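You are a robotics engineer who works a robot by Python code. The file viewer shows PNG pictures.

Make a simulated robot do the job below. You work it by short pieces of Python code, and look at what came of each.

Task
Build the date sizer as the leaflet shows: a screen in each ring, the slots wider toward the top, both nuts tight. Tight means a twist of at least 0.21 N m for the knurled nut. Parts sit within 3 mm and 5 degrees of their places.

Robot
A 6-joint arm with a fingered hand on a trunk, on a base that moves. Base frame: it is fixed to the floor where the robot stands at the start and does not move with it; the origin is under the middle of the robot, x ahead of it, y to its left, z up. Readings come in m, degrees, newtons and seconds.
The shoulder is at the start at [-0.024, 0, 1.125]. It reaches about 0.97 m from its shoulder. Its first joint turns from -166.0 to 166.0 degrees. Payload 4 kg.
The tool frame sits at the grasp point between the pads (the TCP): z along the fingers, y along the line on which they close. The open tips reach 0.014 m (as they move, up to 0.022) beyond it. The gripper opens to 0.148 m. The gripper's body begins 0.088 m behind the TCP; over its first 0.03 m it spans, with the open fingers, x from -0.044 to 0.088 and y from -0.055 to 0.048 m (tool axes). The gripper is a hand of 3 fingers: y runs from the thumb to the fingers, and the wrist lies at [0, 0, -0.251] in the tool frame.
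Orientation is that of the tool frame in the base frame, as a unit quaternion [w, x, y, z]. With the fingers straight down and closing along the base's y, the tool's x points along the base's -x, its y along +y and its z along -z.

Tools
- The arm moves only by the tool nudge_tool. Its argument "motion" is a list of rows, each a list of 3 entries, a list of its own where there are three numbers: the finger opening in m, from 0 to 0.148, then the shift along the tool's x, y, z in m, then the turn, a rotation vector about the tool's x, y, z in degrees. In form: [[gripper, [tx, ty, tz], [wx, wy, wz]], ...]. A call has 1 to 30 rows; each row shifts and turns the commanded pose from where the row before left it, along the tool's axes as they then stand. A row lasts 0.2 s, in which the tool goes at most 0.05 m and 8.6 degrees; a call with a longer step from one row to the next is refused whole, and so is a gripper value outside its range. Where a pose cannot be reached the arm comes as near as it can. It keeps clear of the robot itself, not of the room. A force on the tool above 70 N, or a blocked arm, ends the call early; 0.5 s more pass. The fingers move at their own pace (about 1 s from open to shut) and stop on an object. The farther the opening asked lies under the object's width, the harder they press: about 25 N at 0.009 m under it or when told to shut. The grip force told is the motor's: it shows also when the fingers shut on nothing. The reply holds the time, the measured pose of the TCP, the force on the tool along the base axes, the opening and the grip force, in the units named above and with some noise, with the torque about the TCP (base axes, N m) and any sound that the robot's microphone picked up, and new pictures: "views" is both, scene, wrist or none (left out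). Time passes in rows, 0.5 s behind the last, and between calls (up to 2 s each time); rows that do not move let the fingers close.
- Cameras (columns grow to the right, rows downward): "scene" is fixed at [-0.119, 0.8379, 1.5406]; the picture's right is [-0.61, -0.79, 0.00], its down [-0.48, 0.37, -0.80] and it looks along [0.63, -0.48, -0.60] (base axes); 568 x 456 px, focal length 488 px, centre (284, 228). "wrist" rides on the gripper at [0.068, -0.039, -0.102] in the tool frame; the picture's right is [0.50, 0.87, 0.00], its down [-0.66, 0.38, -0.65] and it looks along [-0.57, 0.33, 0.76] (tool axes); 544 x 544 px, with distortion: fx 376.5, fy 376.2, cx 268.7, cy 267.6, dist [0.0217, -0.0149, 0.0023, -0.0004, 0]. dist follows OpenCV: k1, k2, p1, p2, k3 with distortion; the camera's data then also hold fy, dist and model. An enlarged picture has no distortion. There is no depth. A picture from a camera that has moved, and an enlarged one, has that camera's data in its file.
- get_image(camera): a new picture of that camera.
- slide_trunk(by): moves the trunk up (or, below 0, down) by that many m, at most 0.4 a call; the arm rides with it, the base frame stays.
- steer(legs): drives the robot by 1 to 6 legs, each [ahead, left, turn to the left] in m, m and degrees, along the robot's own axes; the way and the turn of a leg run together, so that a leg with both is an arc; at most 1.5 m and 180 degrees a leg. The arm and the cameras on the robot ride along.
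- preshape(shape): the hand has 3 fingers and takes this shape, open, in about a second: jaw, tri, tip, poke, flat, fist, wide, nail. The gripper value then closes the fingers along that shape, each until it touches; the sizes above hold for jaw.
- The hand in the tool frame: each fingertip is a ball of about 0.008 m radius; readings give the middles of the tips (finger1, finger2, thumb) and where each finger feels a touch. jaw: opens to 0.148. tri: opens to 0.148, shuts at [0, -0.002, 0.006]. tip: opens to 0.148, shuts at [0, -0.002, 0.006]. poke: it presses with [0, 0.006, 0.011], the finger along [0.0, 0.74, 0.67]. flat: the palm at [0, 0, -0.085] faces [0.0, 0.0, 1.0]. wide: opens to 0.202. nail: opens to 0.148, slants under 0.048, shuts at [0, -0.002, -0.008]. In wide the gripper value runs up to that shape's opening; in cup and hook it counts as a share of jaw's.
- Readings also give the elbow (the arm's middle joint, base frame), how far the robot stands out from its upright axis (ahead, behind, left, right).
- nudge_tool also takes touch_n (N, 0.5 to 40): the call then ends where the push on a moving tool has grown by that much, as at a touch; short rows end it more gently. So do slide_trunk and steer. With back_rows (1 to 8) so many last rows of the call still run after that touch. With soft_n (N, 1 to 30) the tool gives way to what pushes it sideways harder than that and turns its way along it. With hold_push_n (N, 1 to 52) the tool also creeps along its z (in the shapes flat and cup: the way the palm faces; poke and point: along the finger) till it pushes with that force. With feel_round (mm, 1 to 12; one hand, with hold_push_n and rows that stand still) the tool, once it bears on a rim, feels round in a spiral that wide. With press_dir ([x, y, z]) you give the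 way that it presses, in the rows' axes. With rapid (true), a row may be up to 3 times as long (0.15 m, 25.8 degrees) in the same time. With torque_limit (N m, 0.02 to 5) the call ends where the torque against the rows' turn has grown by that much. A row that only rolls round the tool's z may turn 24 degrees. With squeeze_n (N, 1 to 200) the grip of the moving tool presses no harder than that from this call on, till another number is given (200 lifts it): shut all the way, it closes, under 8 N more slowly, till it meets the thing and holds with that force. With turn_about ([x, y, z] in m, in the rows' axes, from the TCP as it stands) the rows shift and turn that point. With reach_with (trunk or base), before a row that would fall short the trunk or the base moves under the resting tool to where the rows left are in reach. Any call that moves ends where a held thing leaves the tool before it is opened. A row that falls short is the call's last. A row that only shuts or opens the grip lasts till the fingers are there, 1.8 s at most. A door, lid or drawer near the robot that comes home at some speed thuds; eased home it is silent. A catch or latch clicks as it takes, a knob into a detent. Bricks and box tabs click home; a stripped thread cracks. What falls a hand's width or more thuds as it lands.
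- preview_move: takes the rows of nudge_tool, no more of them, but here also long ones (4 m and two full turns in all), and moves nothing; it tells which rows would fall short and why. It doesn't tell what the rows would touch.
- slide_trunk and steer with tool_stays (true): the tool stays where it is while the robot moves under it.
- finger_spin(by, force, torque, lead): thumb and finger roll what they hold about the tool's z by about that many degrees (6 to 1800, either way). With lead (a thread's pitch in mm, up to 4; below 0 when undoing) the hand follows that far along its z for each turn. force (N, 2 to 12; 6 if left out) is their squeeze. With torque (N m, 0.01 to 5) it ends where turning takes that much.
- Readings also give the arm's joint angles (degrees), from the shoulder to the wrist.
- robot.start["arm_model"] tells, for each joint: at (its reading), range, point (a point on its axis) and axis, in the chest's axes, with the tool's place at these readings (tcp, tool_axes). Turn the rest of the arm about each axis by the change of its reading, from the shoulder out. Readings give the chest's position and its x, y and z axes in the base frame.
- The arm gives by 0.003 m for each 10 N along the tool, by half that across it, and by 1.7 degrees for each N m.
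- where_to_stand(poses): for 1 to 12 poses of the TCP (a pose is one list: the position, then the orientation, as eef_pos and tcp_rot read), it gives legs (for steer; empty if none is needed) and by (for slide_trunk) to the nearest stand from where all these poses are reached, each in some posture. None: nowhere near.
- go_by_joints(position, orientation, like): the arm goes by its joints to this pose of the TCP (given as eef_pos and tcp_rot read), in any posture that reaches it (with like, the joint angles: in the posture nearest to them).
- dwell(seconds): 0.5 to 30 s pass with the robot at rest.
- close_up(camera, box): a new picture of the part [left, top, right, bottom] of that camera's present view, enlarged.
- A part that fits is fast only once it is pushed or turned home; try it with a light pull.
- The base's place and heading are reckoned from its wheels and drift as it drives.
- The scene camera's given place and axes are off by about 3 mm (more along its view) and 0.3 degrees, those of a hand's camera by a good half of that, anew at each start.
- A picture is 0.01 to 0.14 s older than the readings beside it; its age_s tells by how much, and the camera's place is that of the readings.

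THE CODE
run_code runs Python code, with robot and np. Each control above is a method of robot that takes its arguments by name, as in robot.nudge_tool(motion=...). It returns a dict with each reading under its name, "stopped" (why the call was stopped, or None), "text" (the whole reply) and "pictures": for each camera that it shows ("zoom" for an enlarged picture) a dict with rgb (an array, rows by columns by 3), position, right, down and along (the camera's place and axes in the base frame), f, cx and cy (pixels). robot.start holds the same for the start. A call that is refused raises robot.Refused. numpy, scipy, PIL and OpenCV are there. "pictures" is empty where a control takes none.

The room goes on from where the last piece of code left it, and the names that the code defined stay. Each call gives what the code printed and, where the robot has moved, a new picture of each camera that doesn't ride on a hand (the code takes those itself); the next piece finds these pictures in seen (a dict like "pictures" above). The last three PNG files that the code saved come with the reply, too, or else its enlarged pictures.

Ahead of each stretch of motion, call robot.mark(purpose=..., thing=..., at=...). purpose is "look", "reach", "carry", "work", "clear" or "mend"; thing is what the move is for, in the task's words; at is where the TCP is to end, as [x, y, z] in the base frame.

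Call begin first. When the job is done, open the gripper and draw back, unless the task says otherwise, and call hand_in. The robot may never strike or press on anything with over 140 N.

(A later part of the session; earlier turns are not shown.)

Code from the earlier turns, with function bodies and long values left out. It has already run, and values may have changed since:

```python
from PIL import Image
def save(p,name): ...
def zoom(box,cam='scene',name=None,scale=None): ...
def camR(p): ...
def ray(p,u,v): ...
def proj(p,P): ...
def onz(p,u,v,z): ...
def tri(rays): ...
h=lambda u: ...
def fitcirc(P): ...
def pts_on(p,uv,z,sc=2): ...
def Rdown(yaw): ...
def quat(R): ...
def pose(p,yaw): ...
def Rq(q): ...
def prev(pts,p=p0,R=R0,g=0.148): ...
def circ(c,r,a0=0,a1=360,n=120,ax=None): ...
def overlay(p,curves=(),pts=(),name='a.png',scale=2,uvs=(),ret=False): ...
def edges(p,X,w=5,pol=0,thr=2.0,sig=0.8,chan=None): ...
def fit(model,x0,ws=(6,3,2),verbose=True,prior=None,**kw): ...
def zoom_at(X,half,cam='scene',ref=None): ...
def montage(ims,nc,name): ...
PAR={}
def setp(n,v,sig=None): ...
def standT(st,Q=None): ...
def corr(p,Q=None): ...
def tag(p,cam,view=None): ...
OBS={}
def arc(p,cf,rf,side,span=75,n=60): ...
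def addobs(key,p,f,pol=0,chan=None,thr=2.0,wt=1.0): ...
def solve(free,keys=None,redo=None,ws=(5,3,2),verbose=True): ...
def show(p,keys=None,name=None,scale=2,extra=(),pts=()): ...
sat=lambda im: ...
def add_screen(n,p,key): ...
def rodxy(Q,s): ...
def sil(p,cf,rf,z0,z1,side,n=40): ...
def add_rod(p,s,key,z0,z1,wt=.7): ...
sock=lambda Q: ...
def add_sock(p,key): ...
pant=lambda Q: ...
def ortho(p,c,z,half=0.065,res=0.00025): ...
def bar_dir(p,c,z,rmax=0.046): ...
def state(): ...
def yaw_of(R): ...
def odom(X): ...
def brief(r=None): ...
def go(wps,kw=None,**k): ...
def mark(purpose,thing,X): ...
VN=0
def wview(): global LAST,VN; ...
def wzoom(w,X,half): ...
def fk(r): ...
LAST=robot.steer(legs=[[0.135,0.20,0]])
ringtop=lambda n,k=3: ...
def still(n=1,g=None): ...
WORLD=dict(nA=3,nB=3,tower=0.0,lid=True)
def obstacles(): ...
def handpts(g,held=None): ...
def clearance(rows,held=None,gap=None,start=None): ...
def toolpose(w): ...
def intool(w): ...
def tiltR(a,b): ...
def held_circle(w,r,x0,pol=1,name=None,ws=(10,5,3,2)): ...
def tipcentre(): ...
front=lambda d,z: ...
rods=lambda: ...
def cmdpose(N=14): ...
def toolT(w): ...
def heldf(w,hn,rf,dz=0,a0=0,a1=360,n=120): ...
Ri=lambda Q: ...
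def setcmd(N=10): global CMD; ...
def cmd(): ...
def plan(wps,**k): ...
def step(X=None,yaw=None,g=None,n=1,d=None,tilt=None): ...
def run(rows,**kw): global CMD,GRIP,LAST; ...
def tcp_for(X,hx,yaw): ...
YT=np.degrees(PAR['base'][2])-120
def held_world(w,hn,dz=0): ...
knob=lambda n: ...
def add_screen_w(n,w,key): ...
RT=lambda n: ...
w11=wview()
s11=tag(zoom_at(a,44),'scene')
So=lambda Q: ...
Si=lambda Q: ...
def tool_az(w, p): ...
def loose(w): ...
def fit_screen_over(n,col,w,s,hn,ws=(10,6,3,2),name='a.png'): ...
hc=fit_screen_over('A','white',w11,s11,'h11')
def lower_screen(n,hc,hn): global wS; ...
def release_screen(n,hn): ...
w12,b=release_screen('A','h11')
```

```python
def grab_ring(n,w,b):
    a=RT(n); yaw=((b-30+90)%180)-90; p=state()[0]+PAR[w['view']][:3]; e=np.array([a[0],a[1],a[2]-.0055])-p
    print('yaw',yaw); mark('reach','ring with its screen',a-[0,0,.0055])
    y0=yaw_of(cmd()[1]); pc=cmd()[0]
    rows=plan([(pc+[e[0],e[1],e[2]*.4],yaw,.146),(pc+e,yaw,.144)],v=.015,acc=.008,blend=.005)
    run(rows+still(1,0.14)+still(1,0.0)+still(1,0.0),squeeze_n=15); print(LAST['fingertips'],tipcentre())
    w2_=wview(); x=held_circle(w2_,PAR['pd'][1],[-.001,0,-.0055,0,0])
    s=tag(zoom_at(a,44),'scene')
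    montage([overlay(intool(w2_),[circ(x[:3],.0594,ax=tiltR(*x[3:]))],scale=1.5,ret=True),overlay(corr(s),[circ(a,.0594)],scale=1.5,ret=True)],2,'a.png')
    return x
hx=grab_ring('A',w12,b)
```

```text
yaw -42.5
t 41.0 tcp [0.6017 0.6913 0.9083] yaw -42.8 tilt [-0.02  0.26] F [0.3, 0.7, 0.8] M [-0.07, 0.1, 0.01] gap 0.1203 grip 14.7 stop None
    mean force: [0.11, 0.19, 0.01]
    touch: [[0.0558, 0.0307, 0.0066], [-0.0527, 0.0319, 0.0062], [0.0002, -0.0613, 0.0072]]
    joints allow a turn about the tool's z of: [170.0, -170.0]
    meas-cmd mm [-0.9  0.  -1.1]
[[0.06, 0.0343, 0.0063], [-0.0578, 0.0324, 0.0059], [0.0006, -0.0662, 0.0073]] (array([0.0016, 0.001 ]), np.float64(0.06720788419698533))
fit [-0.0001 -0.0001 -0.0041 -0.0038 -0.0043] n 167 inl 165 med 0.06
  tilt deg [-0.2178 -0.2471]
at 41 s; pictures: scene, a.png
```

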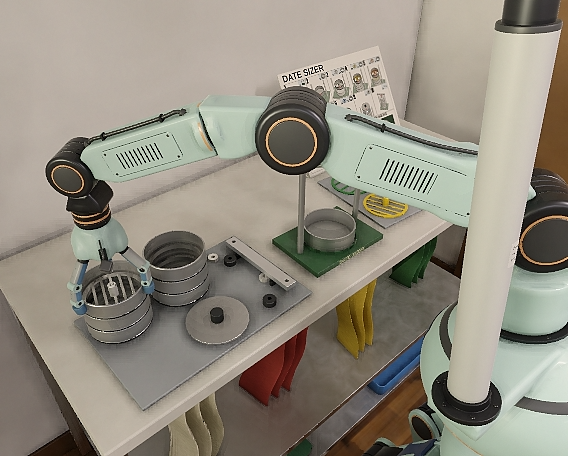

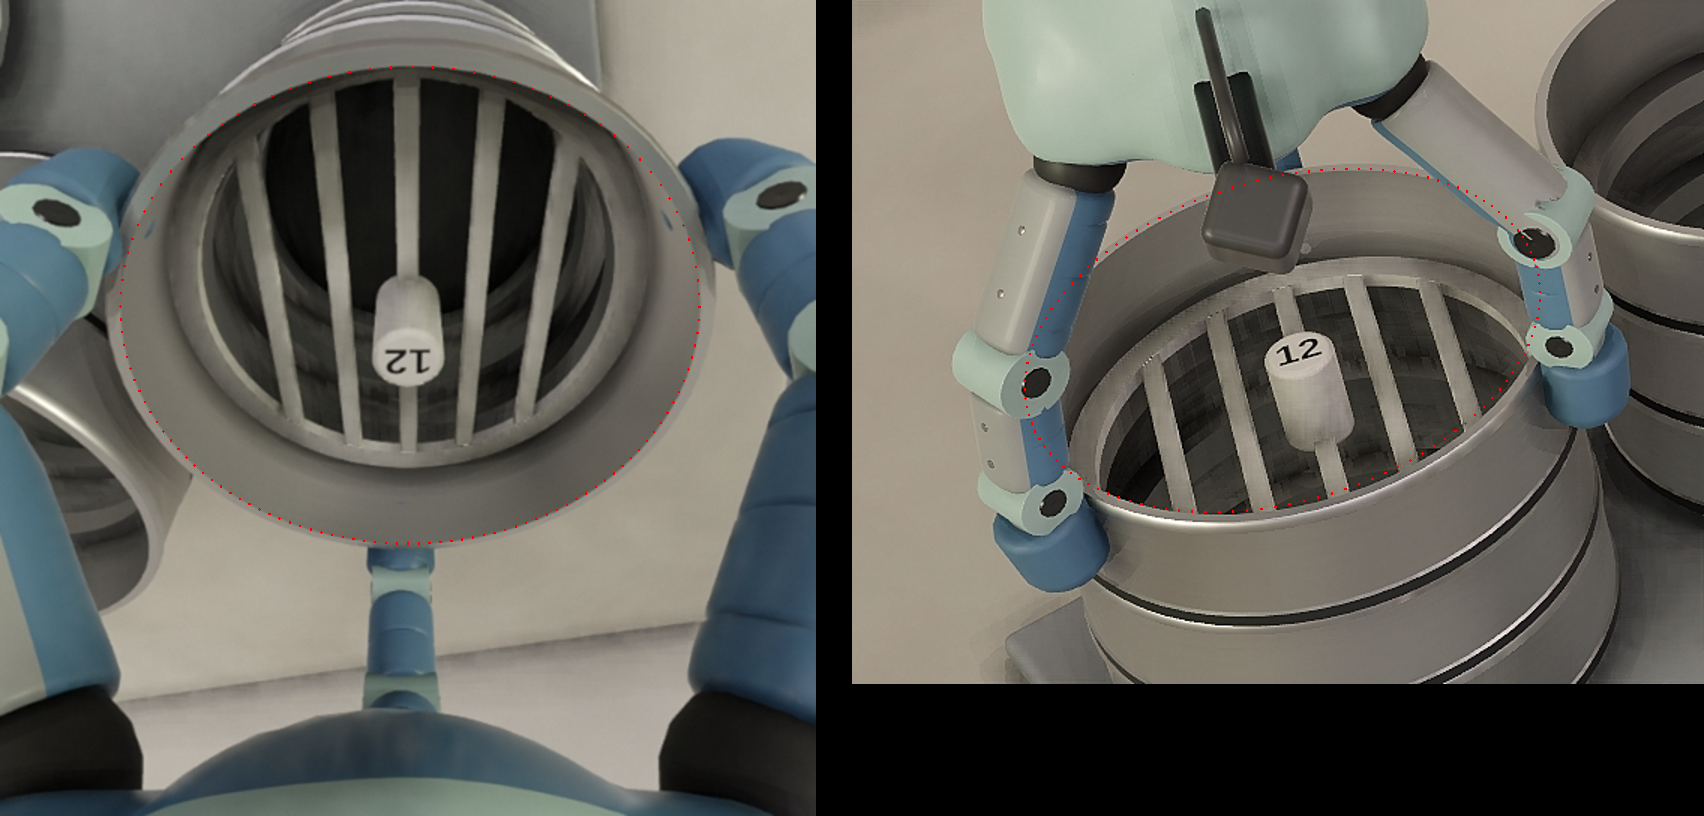

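```python
HR=0.041
TOP=[np.array(PAR['t0'])]   # rim centres of the tower
def carry_ring(n,hx,dry=False):
    top=TOP[-1]; T=tcp_for(top+[0,0,HR+0.006],hx,YT); p,R=cmd(); y0=yaw_of(R)
    zl=p[2]+0.03
    if n=='A' and WORLD['nB']>0: zl=max(zl,RT('B')[2]+0.052)
    zl=max(zl,0.895); zf=T[2]+0.016; zm=max((zl+zf)/2,0.90)
    pre=step(d=[0,0,.003])+step(d=[0,0,.008]); st=(p+[0,0,.011],R)
    WORLD['n'+n]-=1
    f=front(0.135,zf)+(T-top)*[1,1,0]
    rows=pre+plan([((p[0],p[1],zl+.004),y0),((0.425,0.42,max(zm,zl if n=='A' and WORLD['nB'] else 0)),None),(f,YT),(T+[0,0,.015],YT),(T,YT)],blend=[.022,.12,.075,.014],v=.043,acc=.02,vend=.008,start=st)+still(2)
    print(len(rows),clearance(rows[2:],held=(.0625,.037),gap=.12,start=st),robot.preview_move(motion=rows[:30])['text'][:200])
    if dry: WORLD['n'+n]+=1; return
    mark('carry','ring with its screen',T-[0,0,.013]); run(rows); print(LAST['fingertips'])
carry_ring('A',hx,dry=True)
```

```text
25 {'rodL': 0.02, 'rodR': 0.022, 'A': 0.006, 'B': 0.01, 'tower': 0.007} every row is in reach
fingertips at the last pose, as now bent (base frame): [[0.509, 0.248, 0.892], [0.613, 0.192, 0.892], [0.516, 0.132, 0.891]]
at 41 s; pictures: scene
```

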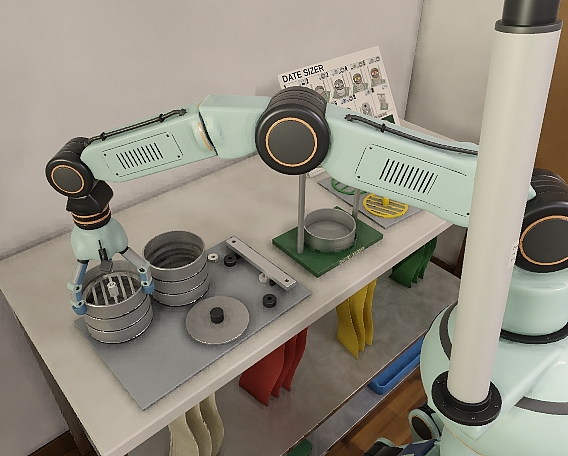

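```python
carry_ring('A',hx)
def fit_ring_over(hx,hn):
    w=wview(); loose(w); s=tag(zoom_at(state()[0]-[0,0,.015],40),'scene'); setp(hn,hx,[.01,.01,.01,.1,.1]); top=TOP[-1]
    ks=[hn+'w',hn+'s']
    addobs(ks[0],w,heldf(w,hn,Ri,n=200),1,wt=1.5); addobs(ks[1],s,heldf(w,hn,Ri,n=160),1)
    solve([hn,w['view']],keys=ks,ws=(6,3,2))
    hc,tl=held_world(w,hn,HR); print('view',PAR[w['view']],'ring bottom',hc,'tilt',tl,'offset mm',(hc-top)*1000)
    ex=[circ(top,.0594),circ(top,.0625),heldf(w,hn,lambda Q:.0625,0.034)(PAR)]
    montage([show(w,ks,scale=1.5,extra=ex),show(s,ks,scale=1.8,extra=ex)],2,'a.png')
    for q in ks: del OBS[q]
    return w,s,hc
w13,s13,hc=fit_ring_over(hx,'h13')
```

```text
25 {'rodL': 0.02, 'rodR': 0.022, 'A': 0.006, 'B': 0.01, 'tower': 0.007} every row is in reach
fingertips at the last pose, as now bent (base frame): [[0.509, 0.248, 0.892], [0.613, 0.192, 0.892], [0.516, 0.132, 0.891]]
t 46.4 tcp [0.5471 0.1942 0.8974] yaw -27.4 tilt [-0.11  0.03] F [-0.6, -0.4, -1.7] M [0.03, -0.04, 0.01] gap 0.1197 grip 14.7 stop None
    mean force: [-0.04, 0.11, -1.22]
    touch: [[0.0562, 0.0299, 0.0072], [-0.0529, 0.0294, 0.006], [0.0002, -0.0604, 0.0063]]
    joints allow a turn about the tool's z of: [230.0, -110.0]
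    meas-cmd mm [-1.6  0.9 -0.2]
[[0.0594, 0.0332, 0.0068], [-0.0568, 0.0315, 0.0065], [0.0006, -0.0662, 0.0073]]
h13w:168/0.07 h13s:115/0.14
  h13 [-0.     -0.0005 -0.0038 -0.0054 -0.0043] +- [0.05 0.06 0.08 1.82 1.88]
view [ 0.     -0.0002  0.0006  0.0009 -0.0007 -0.    ] ring bottom [0.5478 0.1935 0.8594] tilt [ 0.1356 -0.2909] offset mm [-1.0066  0.3982  4.7008]
at 46 s; pictures: scene
```

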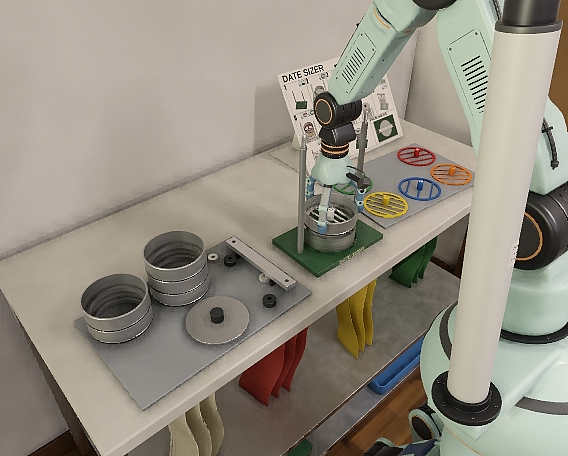

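```python
Image.open('a.png').resize((1800,724)).save('b.png'); print(Image.open('a.png').size)
import os; os.remove('a.png')
```

```text
(2044, 820)
at 46 s; pictures: b.png
```

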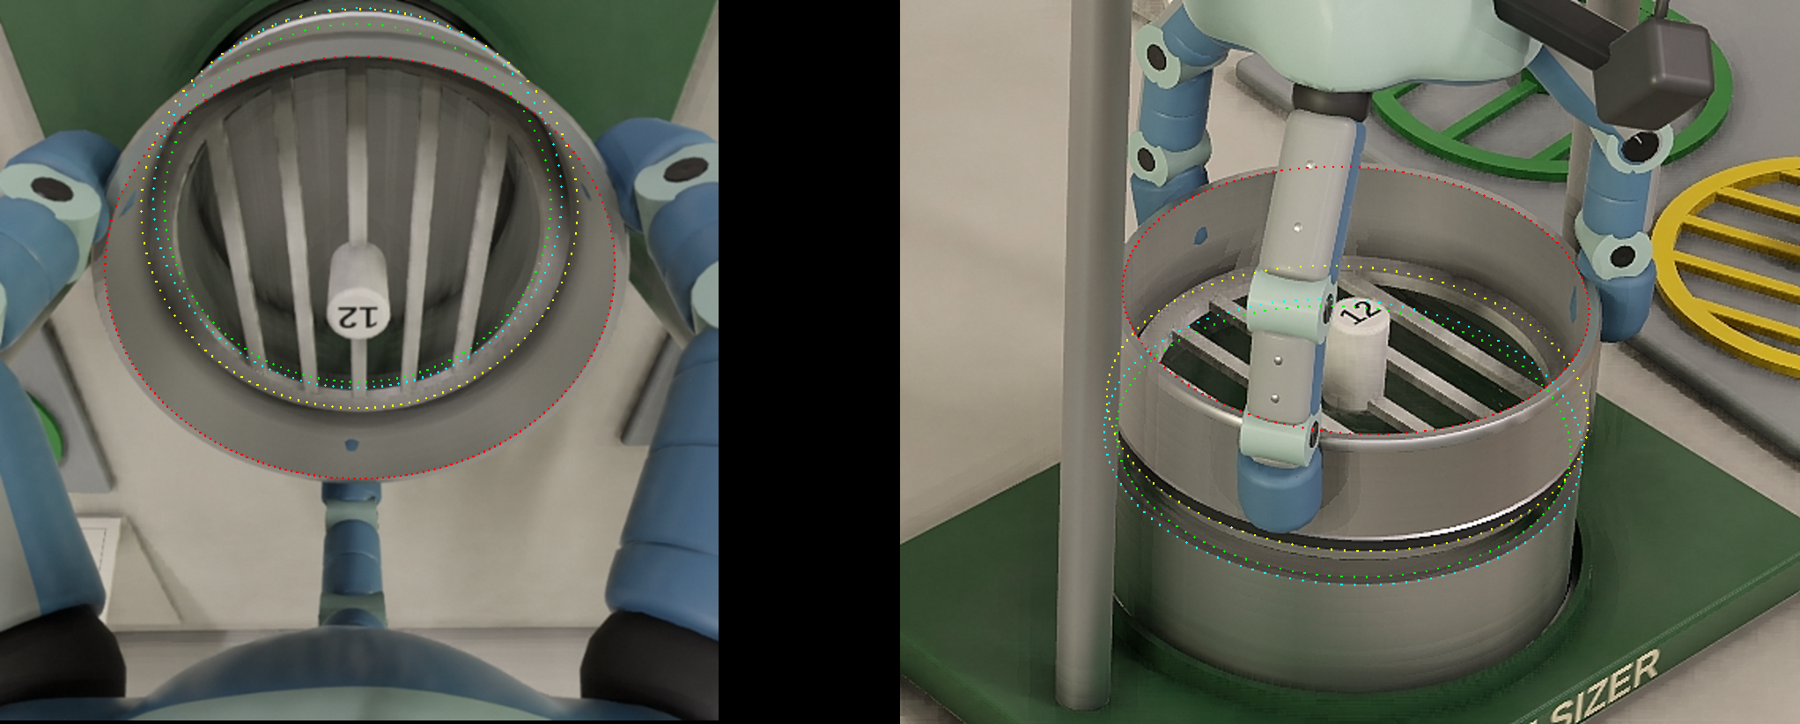

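```python
TOP[-1]=np.array([0.5493,0.1927,0.8543])
def lower_ring(hc,hn):
    e=TOP[-1]-hc; tot=e[2]-0.007; z0=state()[0][2]
    mark('carry','ring with its screen',state()[0]+[e[0],e[1],tot])
    run(step(d=[e[0],e[1],-.002])+step(d=[0,0,tot+.002-.006],n=5),touch_n=6)
    print('went down',state()[0][2]-z0,'expected',tot)
    w=wview(); x=held_circle(w,PAR['pd'][1],PAR[hn]); p,R=toolpose(w); print('rim',p+R@x[:3],'step',p+R@x[:3]-TOP[-1])
    s=tag(zoom_at(state()[0]-[0,0,.015],40),'scene'); Image.fromarray(s['rgb']).resize((1136,912),Image.LANCZOS).save('a.png')
    return x
hx=lower_ring(hc,'h13')
```

```text
t 48.3 tcp [0.5509 0.193  0.884 ] yaw -27.4 tilt [0.03 0.11] F [-0.8, 0.2, -1.1] M [0.05, 0.01, 0.02] gap 0.119 grip 15.0 stop stopped in row 6: the force on the tool changed by as much as was asked; the commanded pose now lies on the row's line, as far along as the tool got
    touch: [[0.0561, 0.0302, 0.0068], [-0.0527, 0.0301, 0.0061], [0.0005, -0.0622, 0.0043]]
    joints allow a turn about the tool's z of: [230.0, -110.0]
    stopped in row 6: the force on the tool changed by as much as was asked; the commanded pose now lies on the row's line, as far along as the tool got
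    meas-cmd mm [ 0.9  0.4 -0.3]
went down -0.013399999999999967 expected -0.012147038881637033
fit [ 0.0002 -0.001  -0.0054  0.0212 -0.0093] n 149 inl 123 med 0.25
  tilt deg [ 1.2169 -0.5307]
rim [0.5492 0.1924 0.8905] step [-0.0001 -0.0003  0.0362]
at 48 s; pictures: scene, a.png
```

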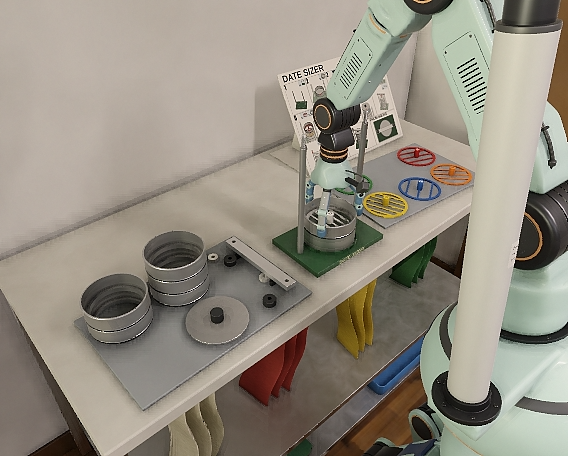

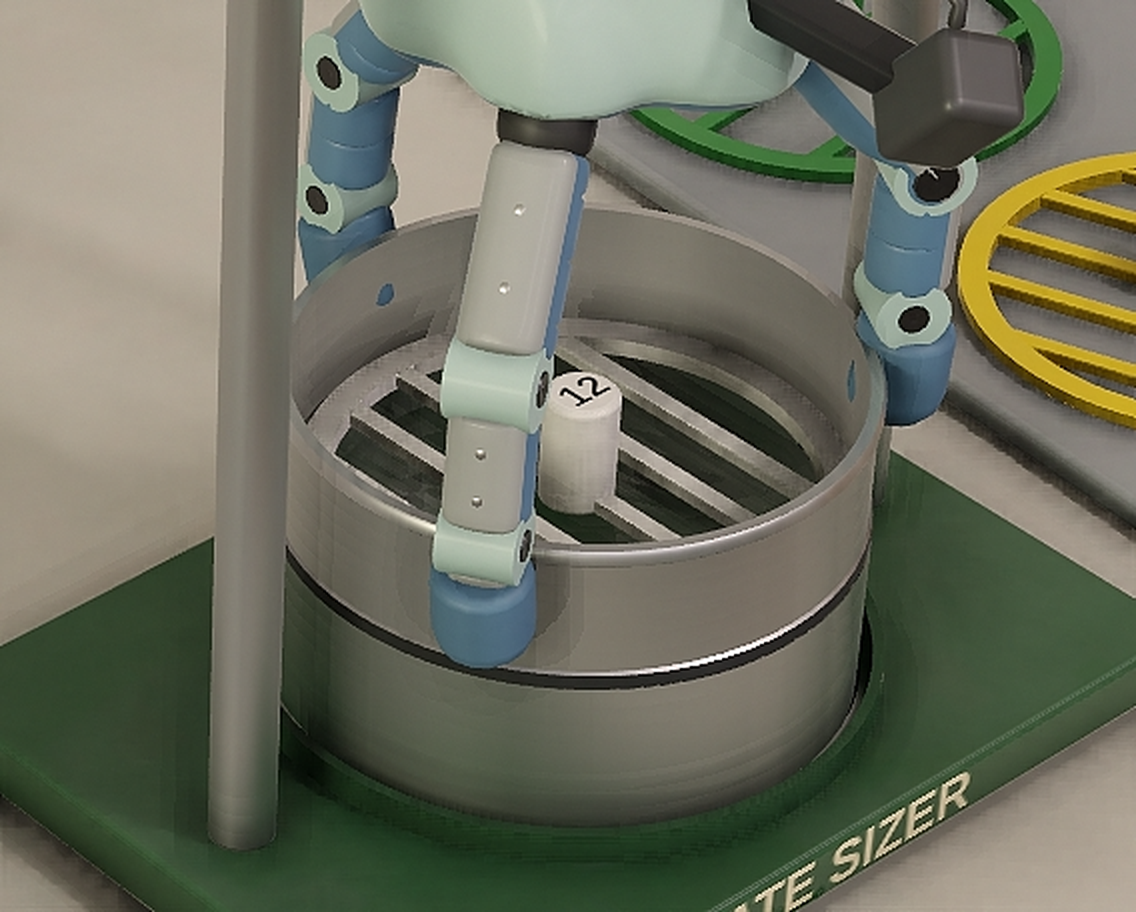

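```python
def release_ring():
    mark('clear','ring with its screen',front(0.125,state()[0][2]+.04))
    run(still(1,0.142))
    w=wview(); loose(w); s=tag(zoom_at(state()[0]-[0,0,.012],38),'scene'); k=len(TOP); n='t%d'%k
    setp(n,[*TOP[-1][:2],TOP[-1][2]+.034,0,0],[.01,.01,.01,.1,.1])
    f=lambda Q:circ(Q[n][:3],Q['pd'][1],n=200,ax=tiltR(*Q[n][3:]))
    ks=[n+'w',n+'s']; addobs(ks[0],w,f,1,wt=1.5); addobs(ks[1],s,f,1)
    setp(w['view'],np.zeros(6),[.0008]*3+[.002]*3)
    solve([n,w['view']],keys=ks,ws=(6,3,2)); TOP.append(PAR[n][:3].copy()); WORLD['tower']=TOP[-1][2]
    print('view',PAR[w['view']],'step mm',(TOP[-1]-TOP[-2])*1000,'tilt',np.degrees(PAR[n][3:]),'bars',bar_dir(corr(w),TOP[-1],TOP[-1][2]-.028,.035)[0])
    montage([show(w,ks,scale=1.5),show(s,ks,scale=1.7)],2,'a.png')
    for q in ks: del OBS[q]
release_ring()
```

```text
t 49.4 tcp [0.5509 0.1929 0.884 ] yaw -27.4 tilt [-0.11  0.03] F [0.0, -0.1, 0.1] M [0.0, 0.01, -0.01] gap 0.142 grip 0.1 stop None
    mean force: [-0.07, -0.22, -0.22]
    joints allow a turn about the tool's z of: [230.0, -110.0]
    meas-cmd mm [ 0.9  0.3 -0.3]
t1w:176/0.08 t1s:136/0.09
  t1 [ 0.5495  0.1929  0.8885 -0.0005  0.0003] +- [0.45 0.47 0.45 2.02 1.79]
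view [ 0.      0.0003 -0.0005  0.0008  0.0001  0.0002] step mm [ 0.1613  0.1944 34.2035] tilt [-0.0284  0.0182] bars 3.0
at 49 s; pictures: scene, a.png
```

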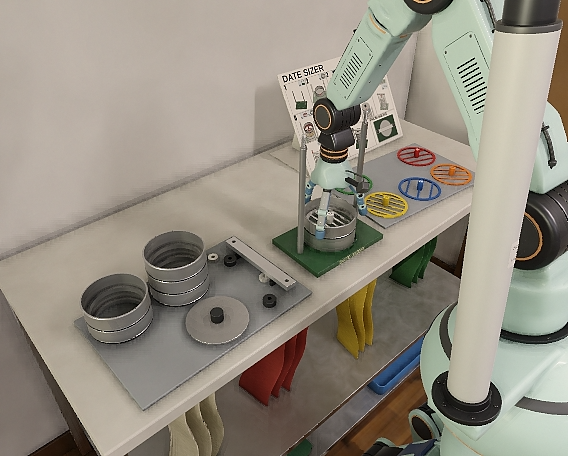

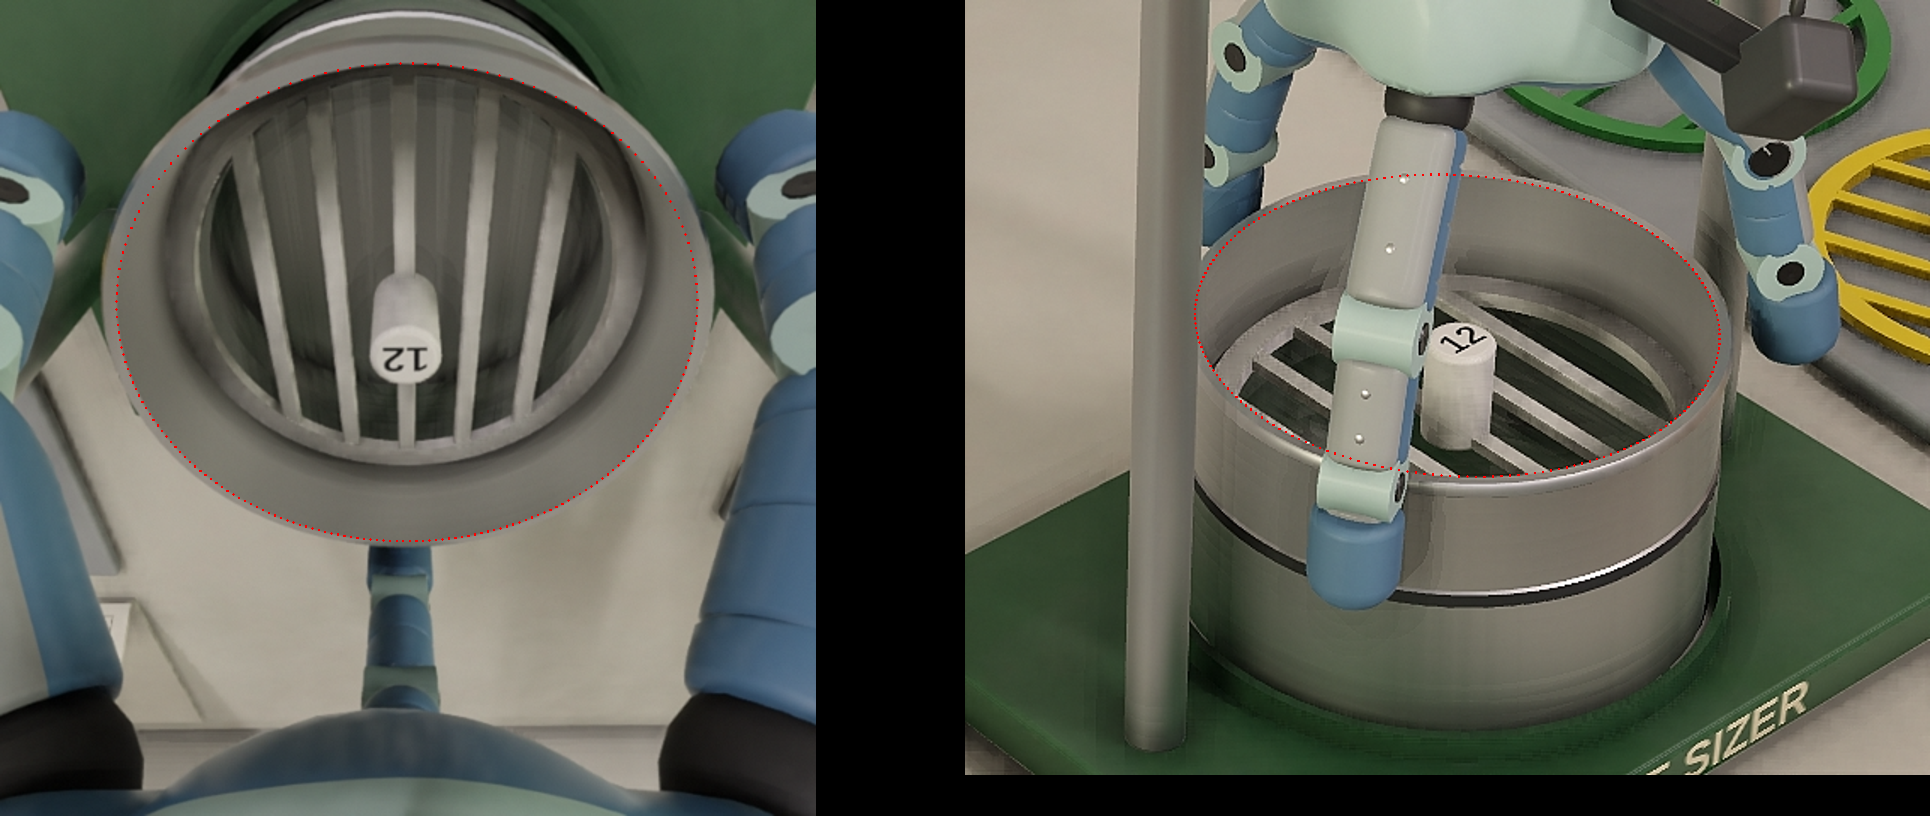

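```python
def to_screen(col,ys,dry=False,via=None):
    p,_=cmd(); c=PAR[col]; zg=PAR['zt'][0]+0.0225; zu=p[2]+0.038
    rows=plan([((p[0],p[1],zu),YT,0.142),(front(0.125,zu+.003),YT,0.11),(via or (0.45,0.0,max(0.895,zu-.05)),None,0.05),((c[0],c[1],0.868),ys,0.038),((*c,zg+.005),ys,0.036)],blend=[.015,.07,.12,.025])+still(1,0.036)
    print(len(rows),clearance(rows),robot.preview_move(motion=rows[:30])['text'][:200])
    if dry: return
    mark('reach',col+' screen',(*c,zg)); run(rows)
def pinch_screen(col,fitit=True):
    c=PAR[col]; zg=PAR['zt'][0]+0.0225
    w=wview(); loose(w); add_screen_w(col,w,'q'); solve([w['view']],keys=['qit','qot'],ws=(6,3,2),verbose=True); v=PAR[w['view']]; print('view',v)
    im=show(w,['qit','qot'],scale=1.5); del OBS['qit'],OBS['qot']
    p=toolT(w)(PAR)[0]; e=np.array([*c,zg])-p; print('corr',e)
    assert np.linalg.norm(e[:2])<0.006 and -0.011<e[2]<0.002
    mark('reach',col+' screen',(*c,zg))
    run(step(d=e,g=0.03)+still(1,0.0)+still(1,0.0),squeeze_n=10); print(LAST['fingertips'])
    w=wview(); montage([im,overlay(corr(w),[circ((*c,.808),.0582)],scale=1.5,ret=True)],2,'a.png')
to_screen('yellow',-6.5)
pinch_screen('yellow')
```

```text
16 {'rodL': 0.025, 'rodR': 0.025, 'tower': 0.003} every row is in reach
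fingertips at the last pose, as now bent (base frame): [[0.502, 0.016, 0.826], [0.637, 0.001, 0.826], [0.555, -0.11, 0.826]]
t 52.7 tcp [ 0.5685 -0.0272  0.832 ] yaw -6.7 tilt [0.01 0.23] F [-0.1, -0.3, -0.2] M [0.01, 0.02, -0.03] gap 0.035 grip 0.1 stop None
    joints allow a turn about the tool's z of: [280.0, -50.0]
    meas-cmd mm [ 1.7 -0.2 -0.2]
qit:49/0.14 qot:92/0.12
view [-0.0003 -0.     -0.0003  0.0001  0.0011  0.    ]
corr [ 0.0006  0.0004 -0.0045]
t 54.5 tcp [ 0.5678 -0.0261  0.8288] yaw -6.7 tilt [0.01 0.11] F [-0.9, -0.1, 0.8] M [-0.05, -0.02, -0.01] gap 0.0128 grip 10.4 stop None
    mean force: [-0.21, -0.17, -0.23]
    touch: [[0.0073, 0.0047, 0.0044], [-0.0065, 0.0043, 0.0043], [0.0004, -0.0059, 0.0035]]
    joints allow a turn about the tool's z of: [280.0, -50.0]
    meas-cmd mm [0.4 0.5 1.1]
[[0.0126, 0.0073, 0.0052], [-0.0116, 0.0063, 0.0044], [0.0003, -0.0114, 0.0051]]
at 55 s; pictures: scene, a.png
```

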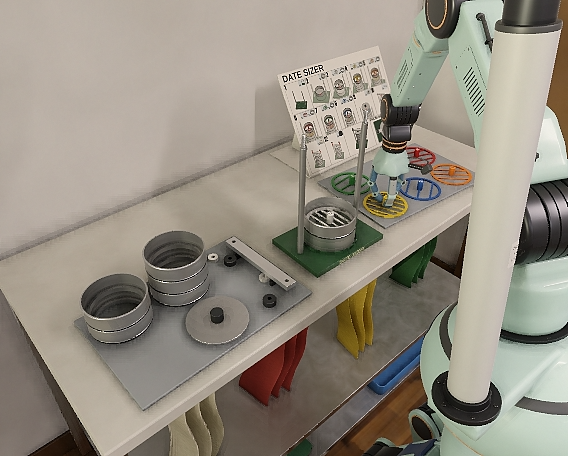

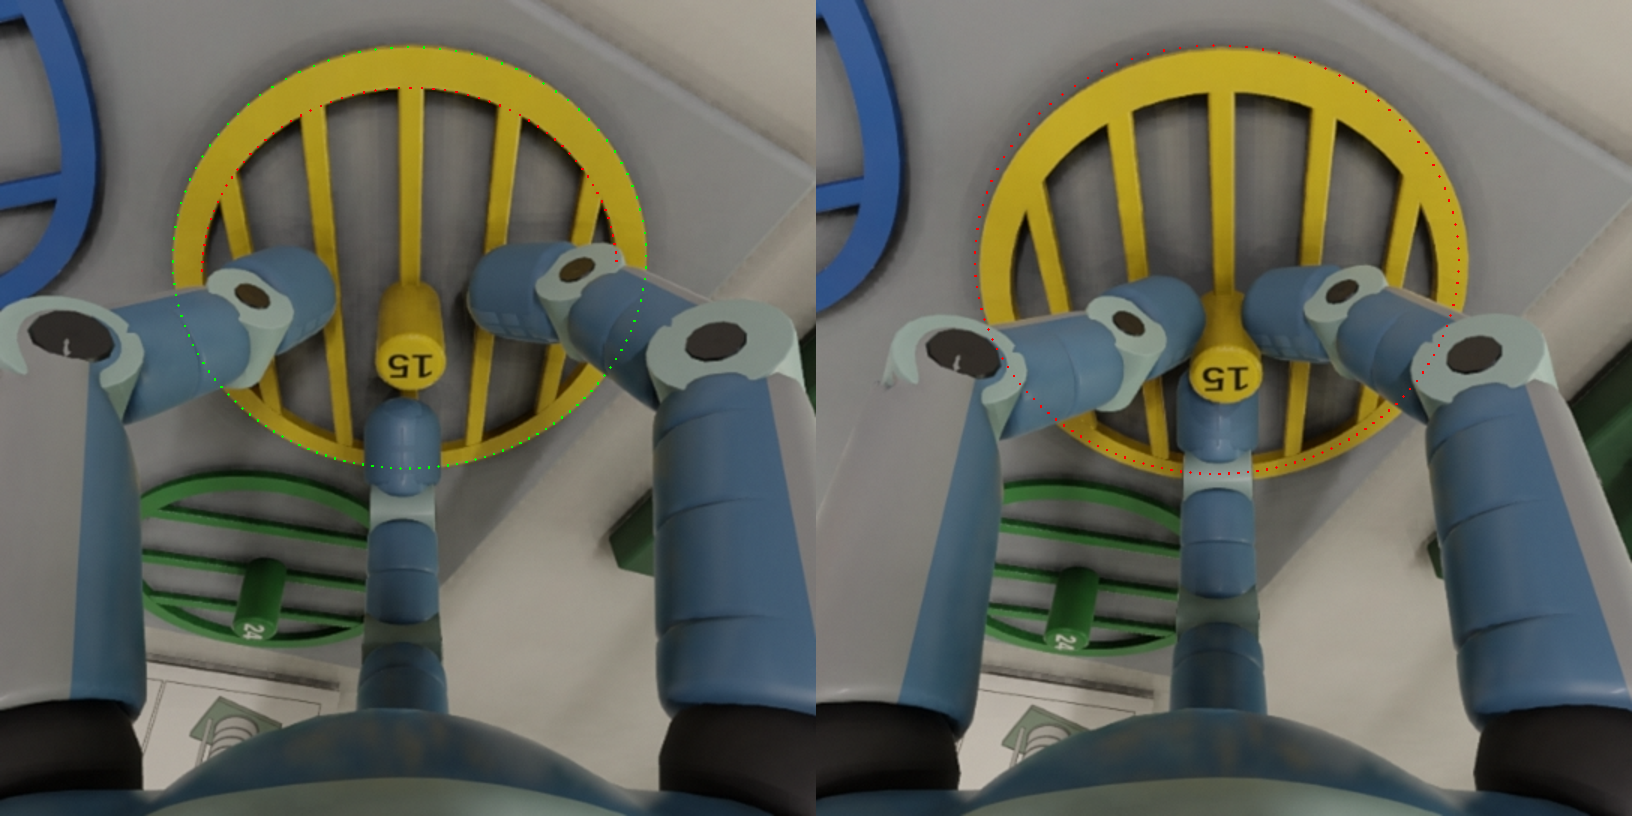

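```python
def remeasure(n):
    k=WORLD['n'+n]; s=tag(zoom_at(RT(n),44),'scene'); addobs('rm',s,arc(s,ringtop(n,k),Ri,'all'),1); old=PAR[n].copy()
    solve([n],keys=['rm'],ws=(8,4,2)); del OBS['rm']; print('moved mm',(PAR[n]-old)*1000)
def carry_screen(n,yaw,dry=False):
    p,_=cmd(); a=RT(n); zc=max(a[2]+0.052,(RT('B')[2]+.052) if WORLD['nB'] else 0,0.90)
    rows=plan([((p[0],p[1],0.885),None),((0.45,-0.02,0.90),None),((0.44,0.40,zc-.003),None),((a[0],a[1],zc),yaw),((a[0],a[1],a[2]+0.031),yaw)],blend=[.035,.15,.15,.02],v=.048)+still(2)
    print(len(rows),clearance(rows,held=(.0582,.0215),gap=.016),robot.preview_move(motion=rows[:30])['text'][:200])
    if dry: return
    mark('carry','screen into ring',(a[0],a[1],a[2]-0.01)); run(rows); print(LAST['fingertips'])
def measure_screen(n,col):
    hn='h%d'%(VN+1); w=wview(); s=tag(zoom_at(RT(n),44),'scene'); setp(hn,[-.001,0.0005,0.019,0,0],[.01,.01,.01,.1,.1])
    hc=fit_screen_over(n,col,w,s,hn); p,R=toolT(w)(PAR); top=held_world(w,hn)[0]
    print('bars',bar_dir(corr(w),top,top[2],0.046)[0])
    return hc,hn
remeasure('A'); carry_screen('A',-50)
hc,hn=measure_screen('A','yellow')
```

```text
rm:120/0.05
  A [0.6031 0.694 ] +- [0.11 0.09]
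moved mm [-0.1766 -0.0448]
26 {'rodL': 0.032, 'rodR': 0.038, 'A': 0.01, 'B': 0.018, 'tower': 0.013} every row is in reach
fingertips at the last pose, as now bent (base frame): [[0.599, 0.705, 0.905], [0.613, 0.686, 0.905], [0.592, 0.683, 0.905]]
t 59.8 tcp [0.6037 0.6955 0.9086] yaw -49.7 tilt [ 0.06 -0.15] F [-0.3, 0.3, -1.1] M [-0.03, 0.01, 0.02] gap 0.0119 grip 10.1 stop None
    mean force: [-0.2, 0.41, -0.33]
    touch: [[0.0089, 0.0044, 0.0046], [-0.0056, 0.0039, 0.005], [0.0, -0.0064, 0.0049]]
    joints allow a turn about the tool's z of: [160.0, -180.0]
    meas-cmd mm [ 0.7  1.5 -2.2]
[[0.0126, 0.0073, 0.0052], [-0.0106, 0.0048, 0.0054], [0.0003, -0.0114, 0.0051]]
h21wi:52/0.17 h21wo:43/0.10 h21si:59/0.09 h21so:38/0.15 h21wn:50/0.51 h21wr:59/0.10
  h21 [-0.0009  0.0002  0.0188 -0.0072  0.0022] +- [0.07 0.08 0.24 3.26 3.21]
view [ 0.0007  0.0017  0.0003  0.0009 -0.0009  0.0003] screen bottom [0.6053 0.6965 0.8883] tilt [ 0.4348 -0.307 ] offset mm [2.242  2.4318 8.5089]
bars 161.5
at 60 s; pictures: scene, a.png
```

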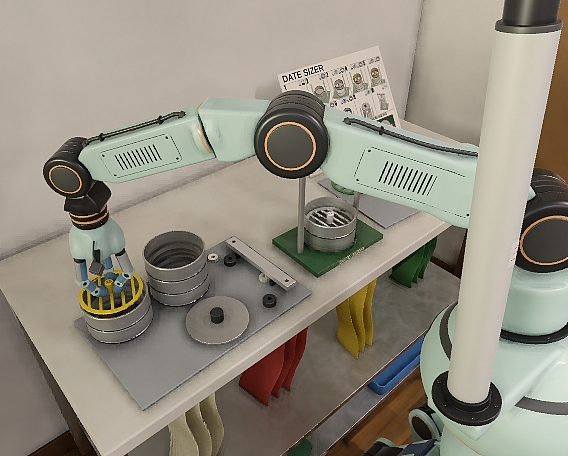

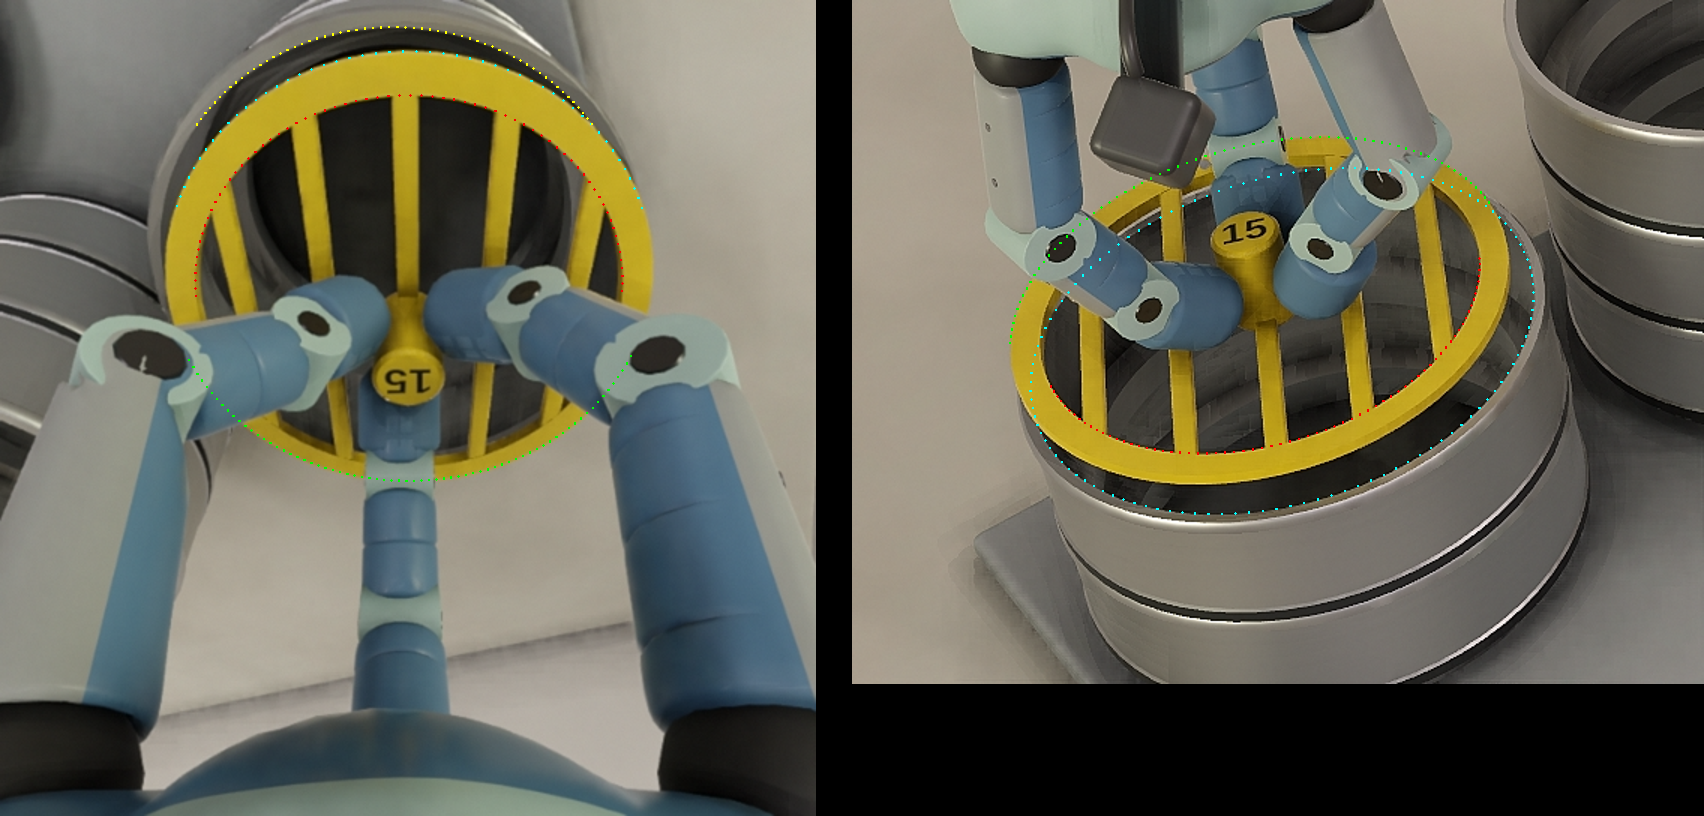

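```python
lower_screen('A',hc,hn)
```

```text
t 62.8 tcp [0.6015 0.6915 0.8684] yaw -49.7 tilt [ 0.06 -0.15] F [1.0, 0.5, 1.5] M [-0.02, -0.01, -0.02] gap 0.0119 grip 9.5 stop stopped in row 11: the force on the tool changed by as much as was asked; the commanded pose now lies on the row's line, as far along as the tool got
    touch: [[0.0079, 0.0055, 0.006], [-0.0058, 0.0042, 0.0071], [0.0, -0.0068, 0.0044]]
    joints allow a turn about the tool's z of: [160.0, -180.0]
    stopped in row 11: the force on the tool changed by as much as was asked; the commanded pose now lies on the row's line, as far along as the tool got
    meas-cmd mm [ 0.5 -0.8 -0.6]
went down -0.040200000000000014 expected -0.03950894578748629
at 63 s; pictures: scene, a.png
```

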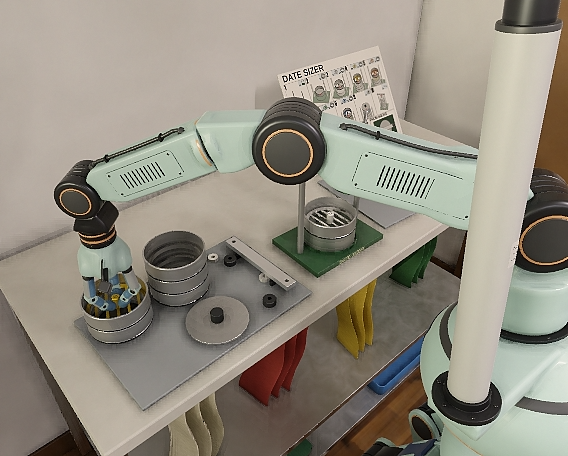

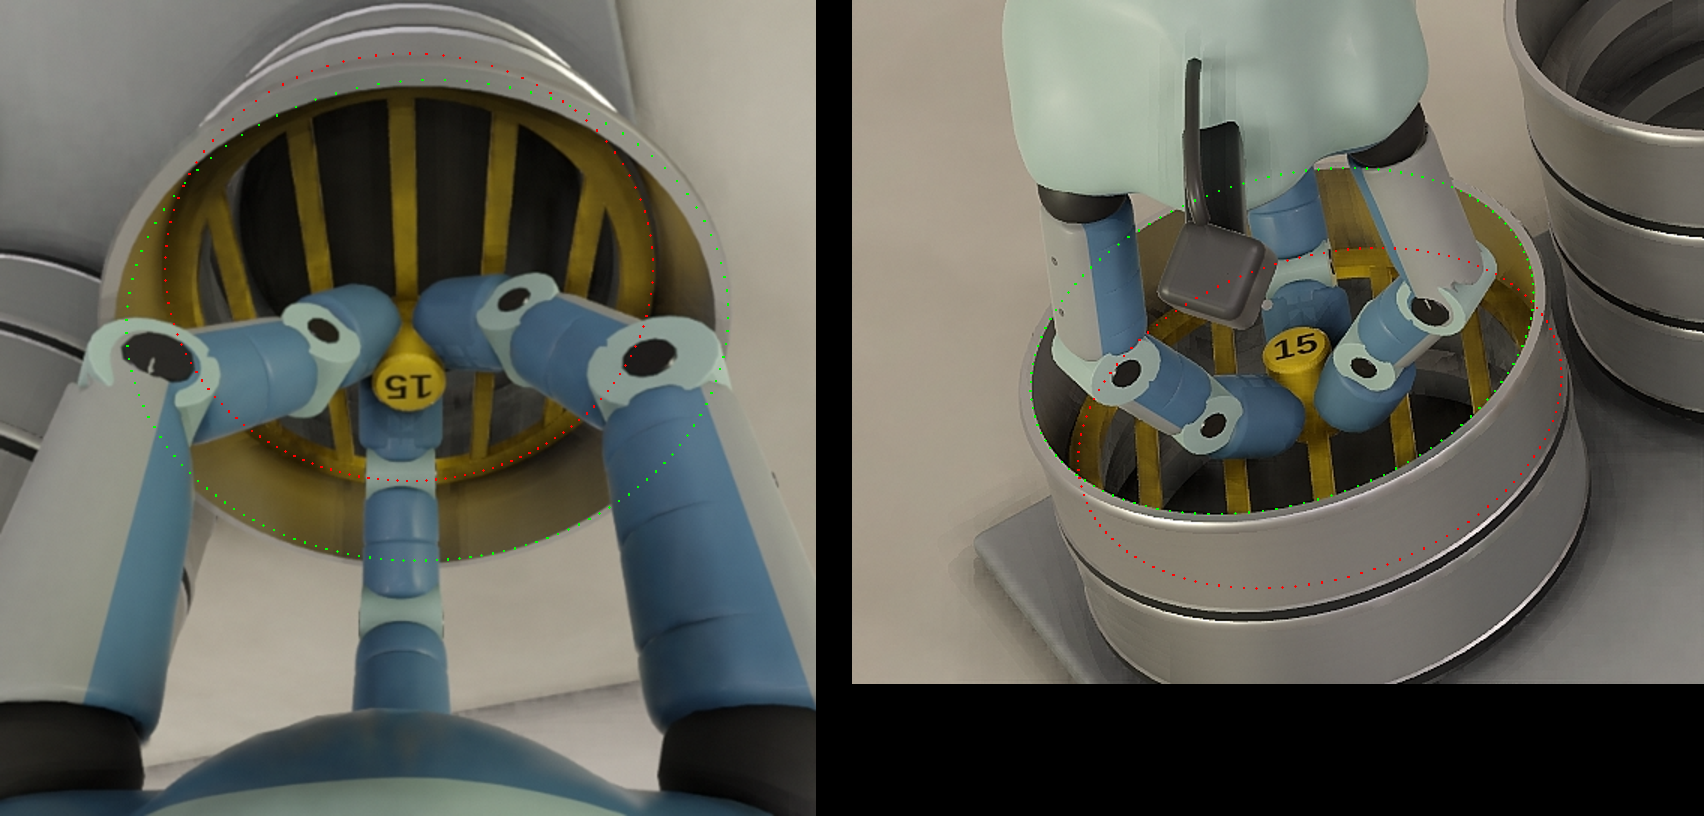

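```python
w,b=release_screen('A',hn)
```

```text
t 65.7 tcp [0.6015 0.6931 0.9063] yaw -49.7 tilt [ 0.06 -0.15] F [0.2, 0.5, -0.9] M [0.04, 0.01, -0.01] gap 0.1452 grip 0.1 stop None
    joints allow a turn about the tool's z of: [160.0, -180.0]
    meas-cmd mm [-1.  -1.7 -1.1]
r_w:118/0.06 r_s:105/0.07
  A [0.603  0.6938] +- [0.11 0.11]
view [-0.0006  0.002   0.0007  0.0007 -0.0005  0.0003]
bars 162.0
at 66 s; pictures: scene, a.png
```

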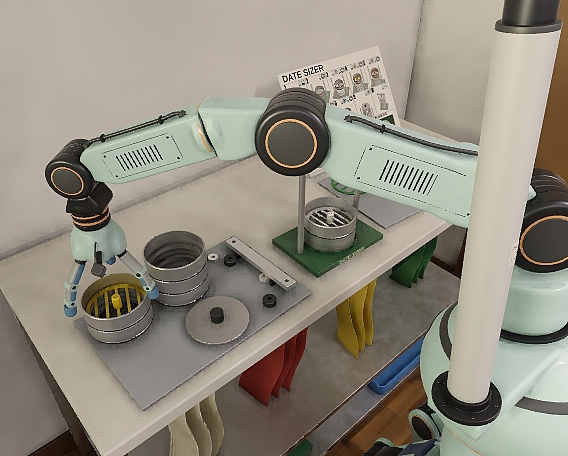

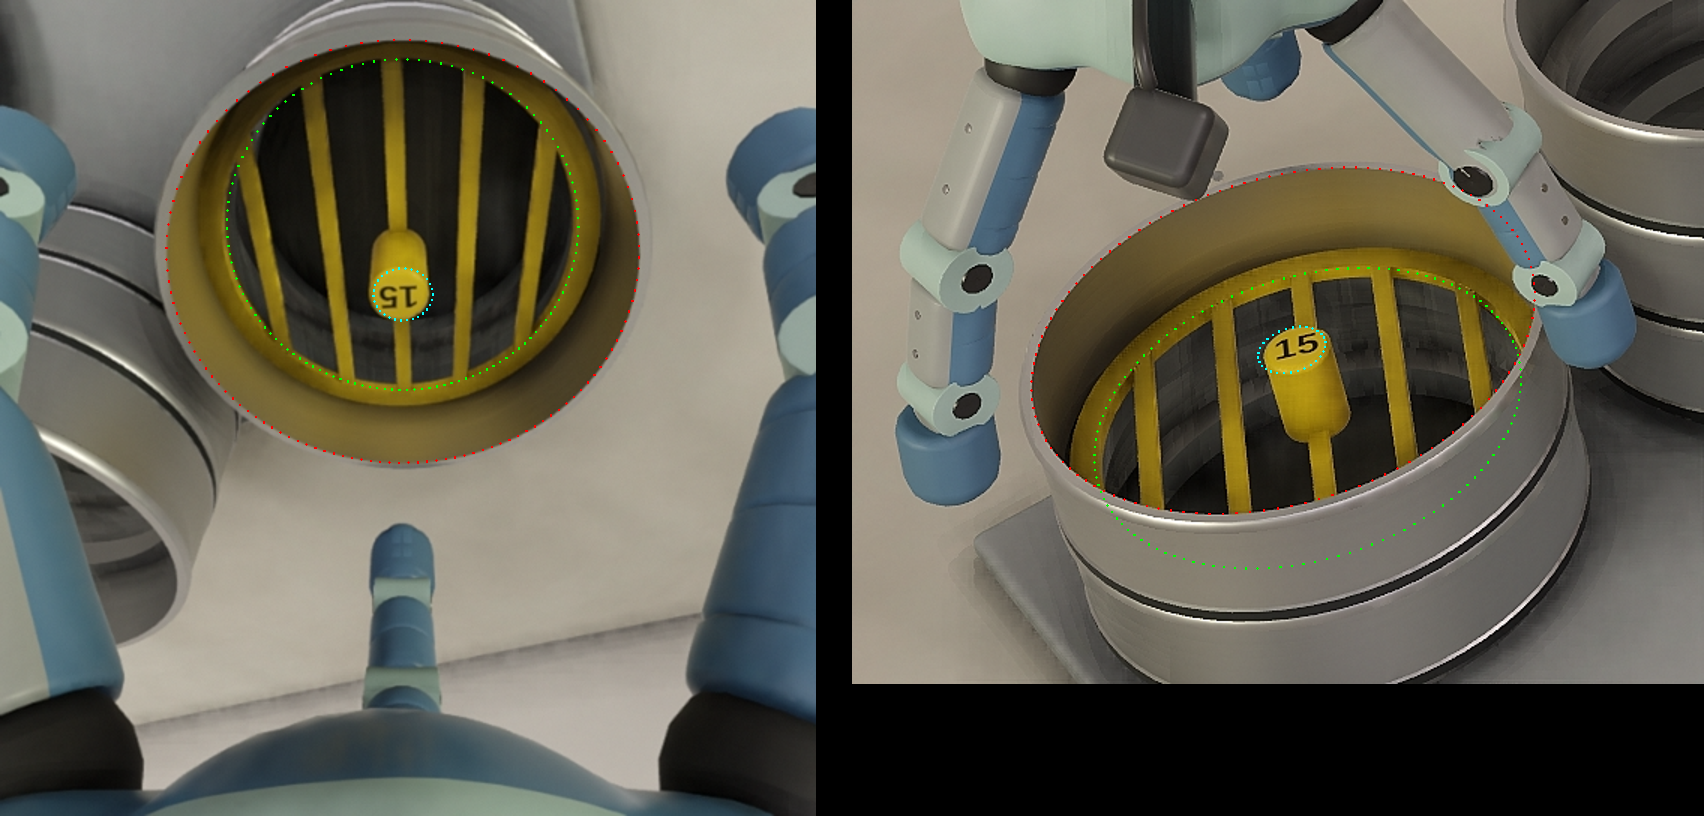

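```python
hx=grab_ring('A',w,b)
carry_ring('A',hx,dry=True)
```

```text
yaw -48.0
t 68.6 tcp [0.6058 0.6934 0.8744] yaw -48.3 tilt [ 0.1  -0.05] F [0.2, 0.2, 0.7] M [0.04, -0.05, 0.03] gap 0.1212 grip 15.3 stop None
    mean force: [-0.03, 0.06, 0.02]
    touch: [[0.0551, 0.0319, 0.0055], [-0.052, 0.0299, 0.0057], [0.0018, -0.0639, 0.0039]]
    joints allow a turn about the tool's z of: [160.0, -170.0]
    meas-cmd mm [ 1.2 -0.1 -0.3]
[[0.0593, 0.0341, 0.006], [-0.0563, 0.032, 0.0058], [0.0001, -0.0674, 0.0064]] (array([ 0.0021, -0.0006]), np.float64(0.06687182103465666))
fit [ 0.0004 -0.0019 -0.0046  0.0038 -0.0015] n 191 inl 191 med 0.08
  tilt deg [ 0.2194 -0.0882]
26 {'rodL': 0.019, 'rodR': 0.023, 'A': 0.005, 'B': 0.011, 'tower': 0.005} every row is in reach
fingertips at the last pose, as now bent (base frame): [[0.512, 0.248, 0.925], [0.613, 0.193, 0.925], [0.517, 0.13, 0.925]]
at 69 s; pictures: scene, a.png
```

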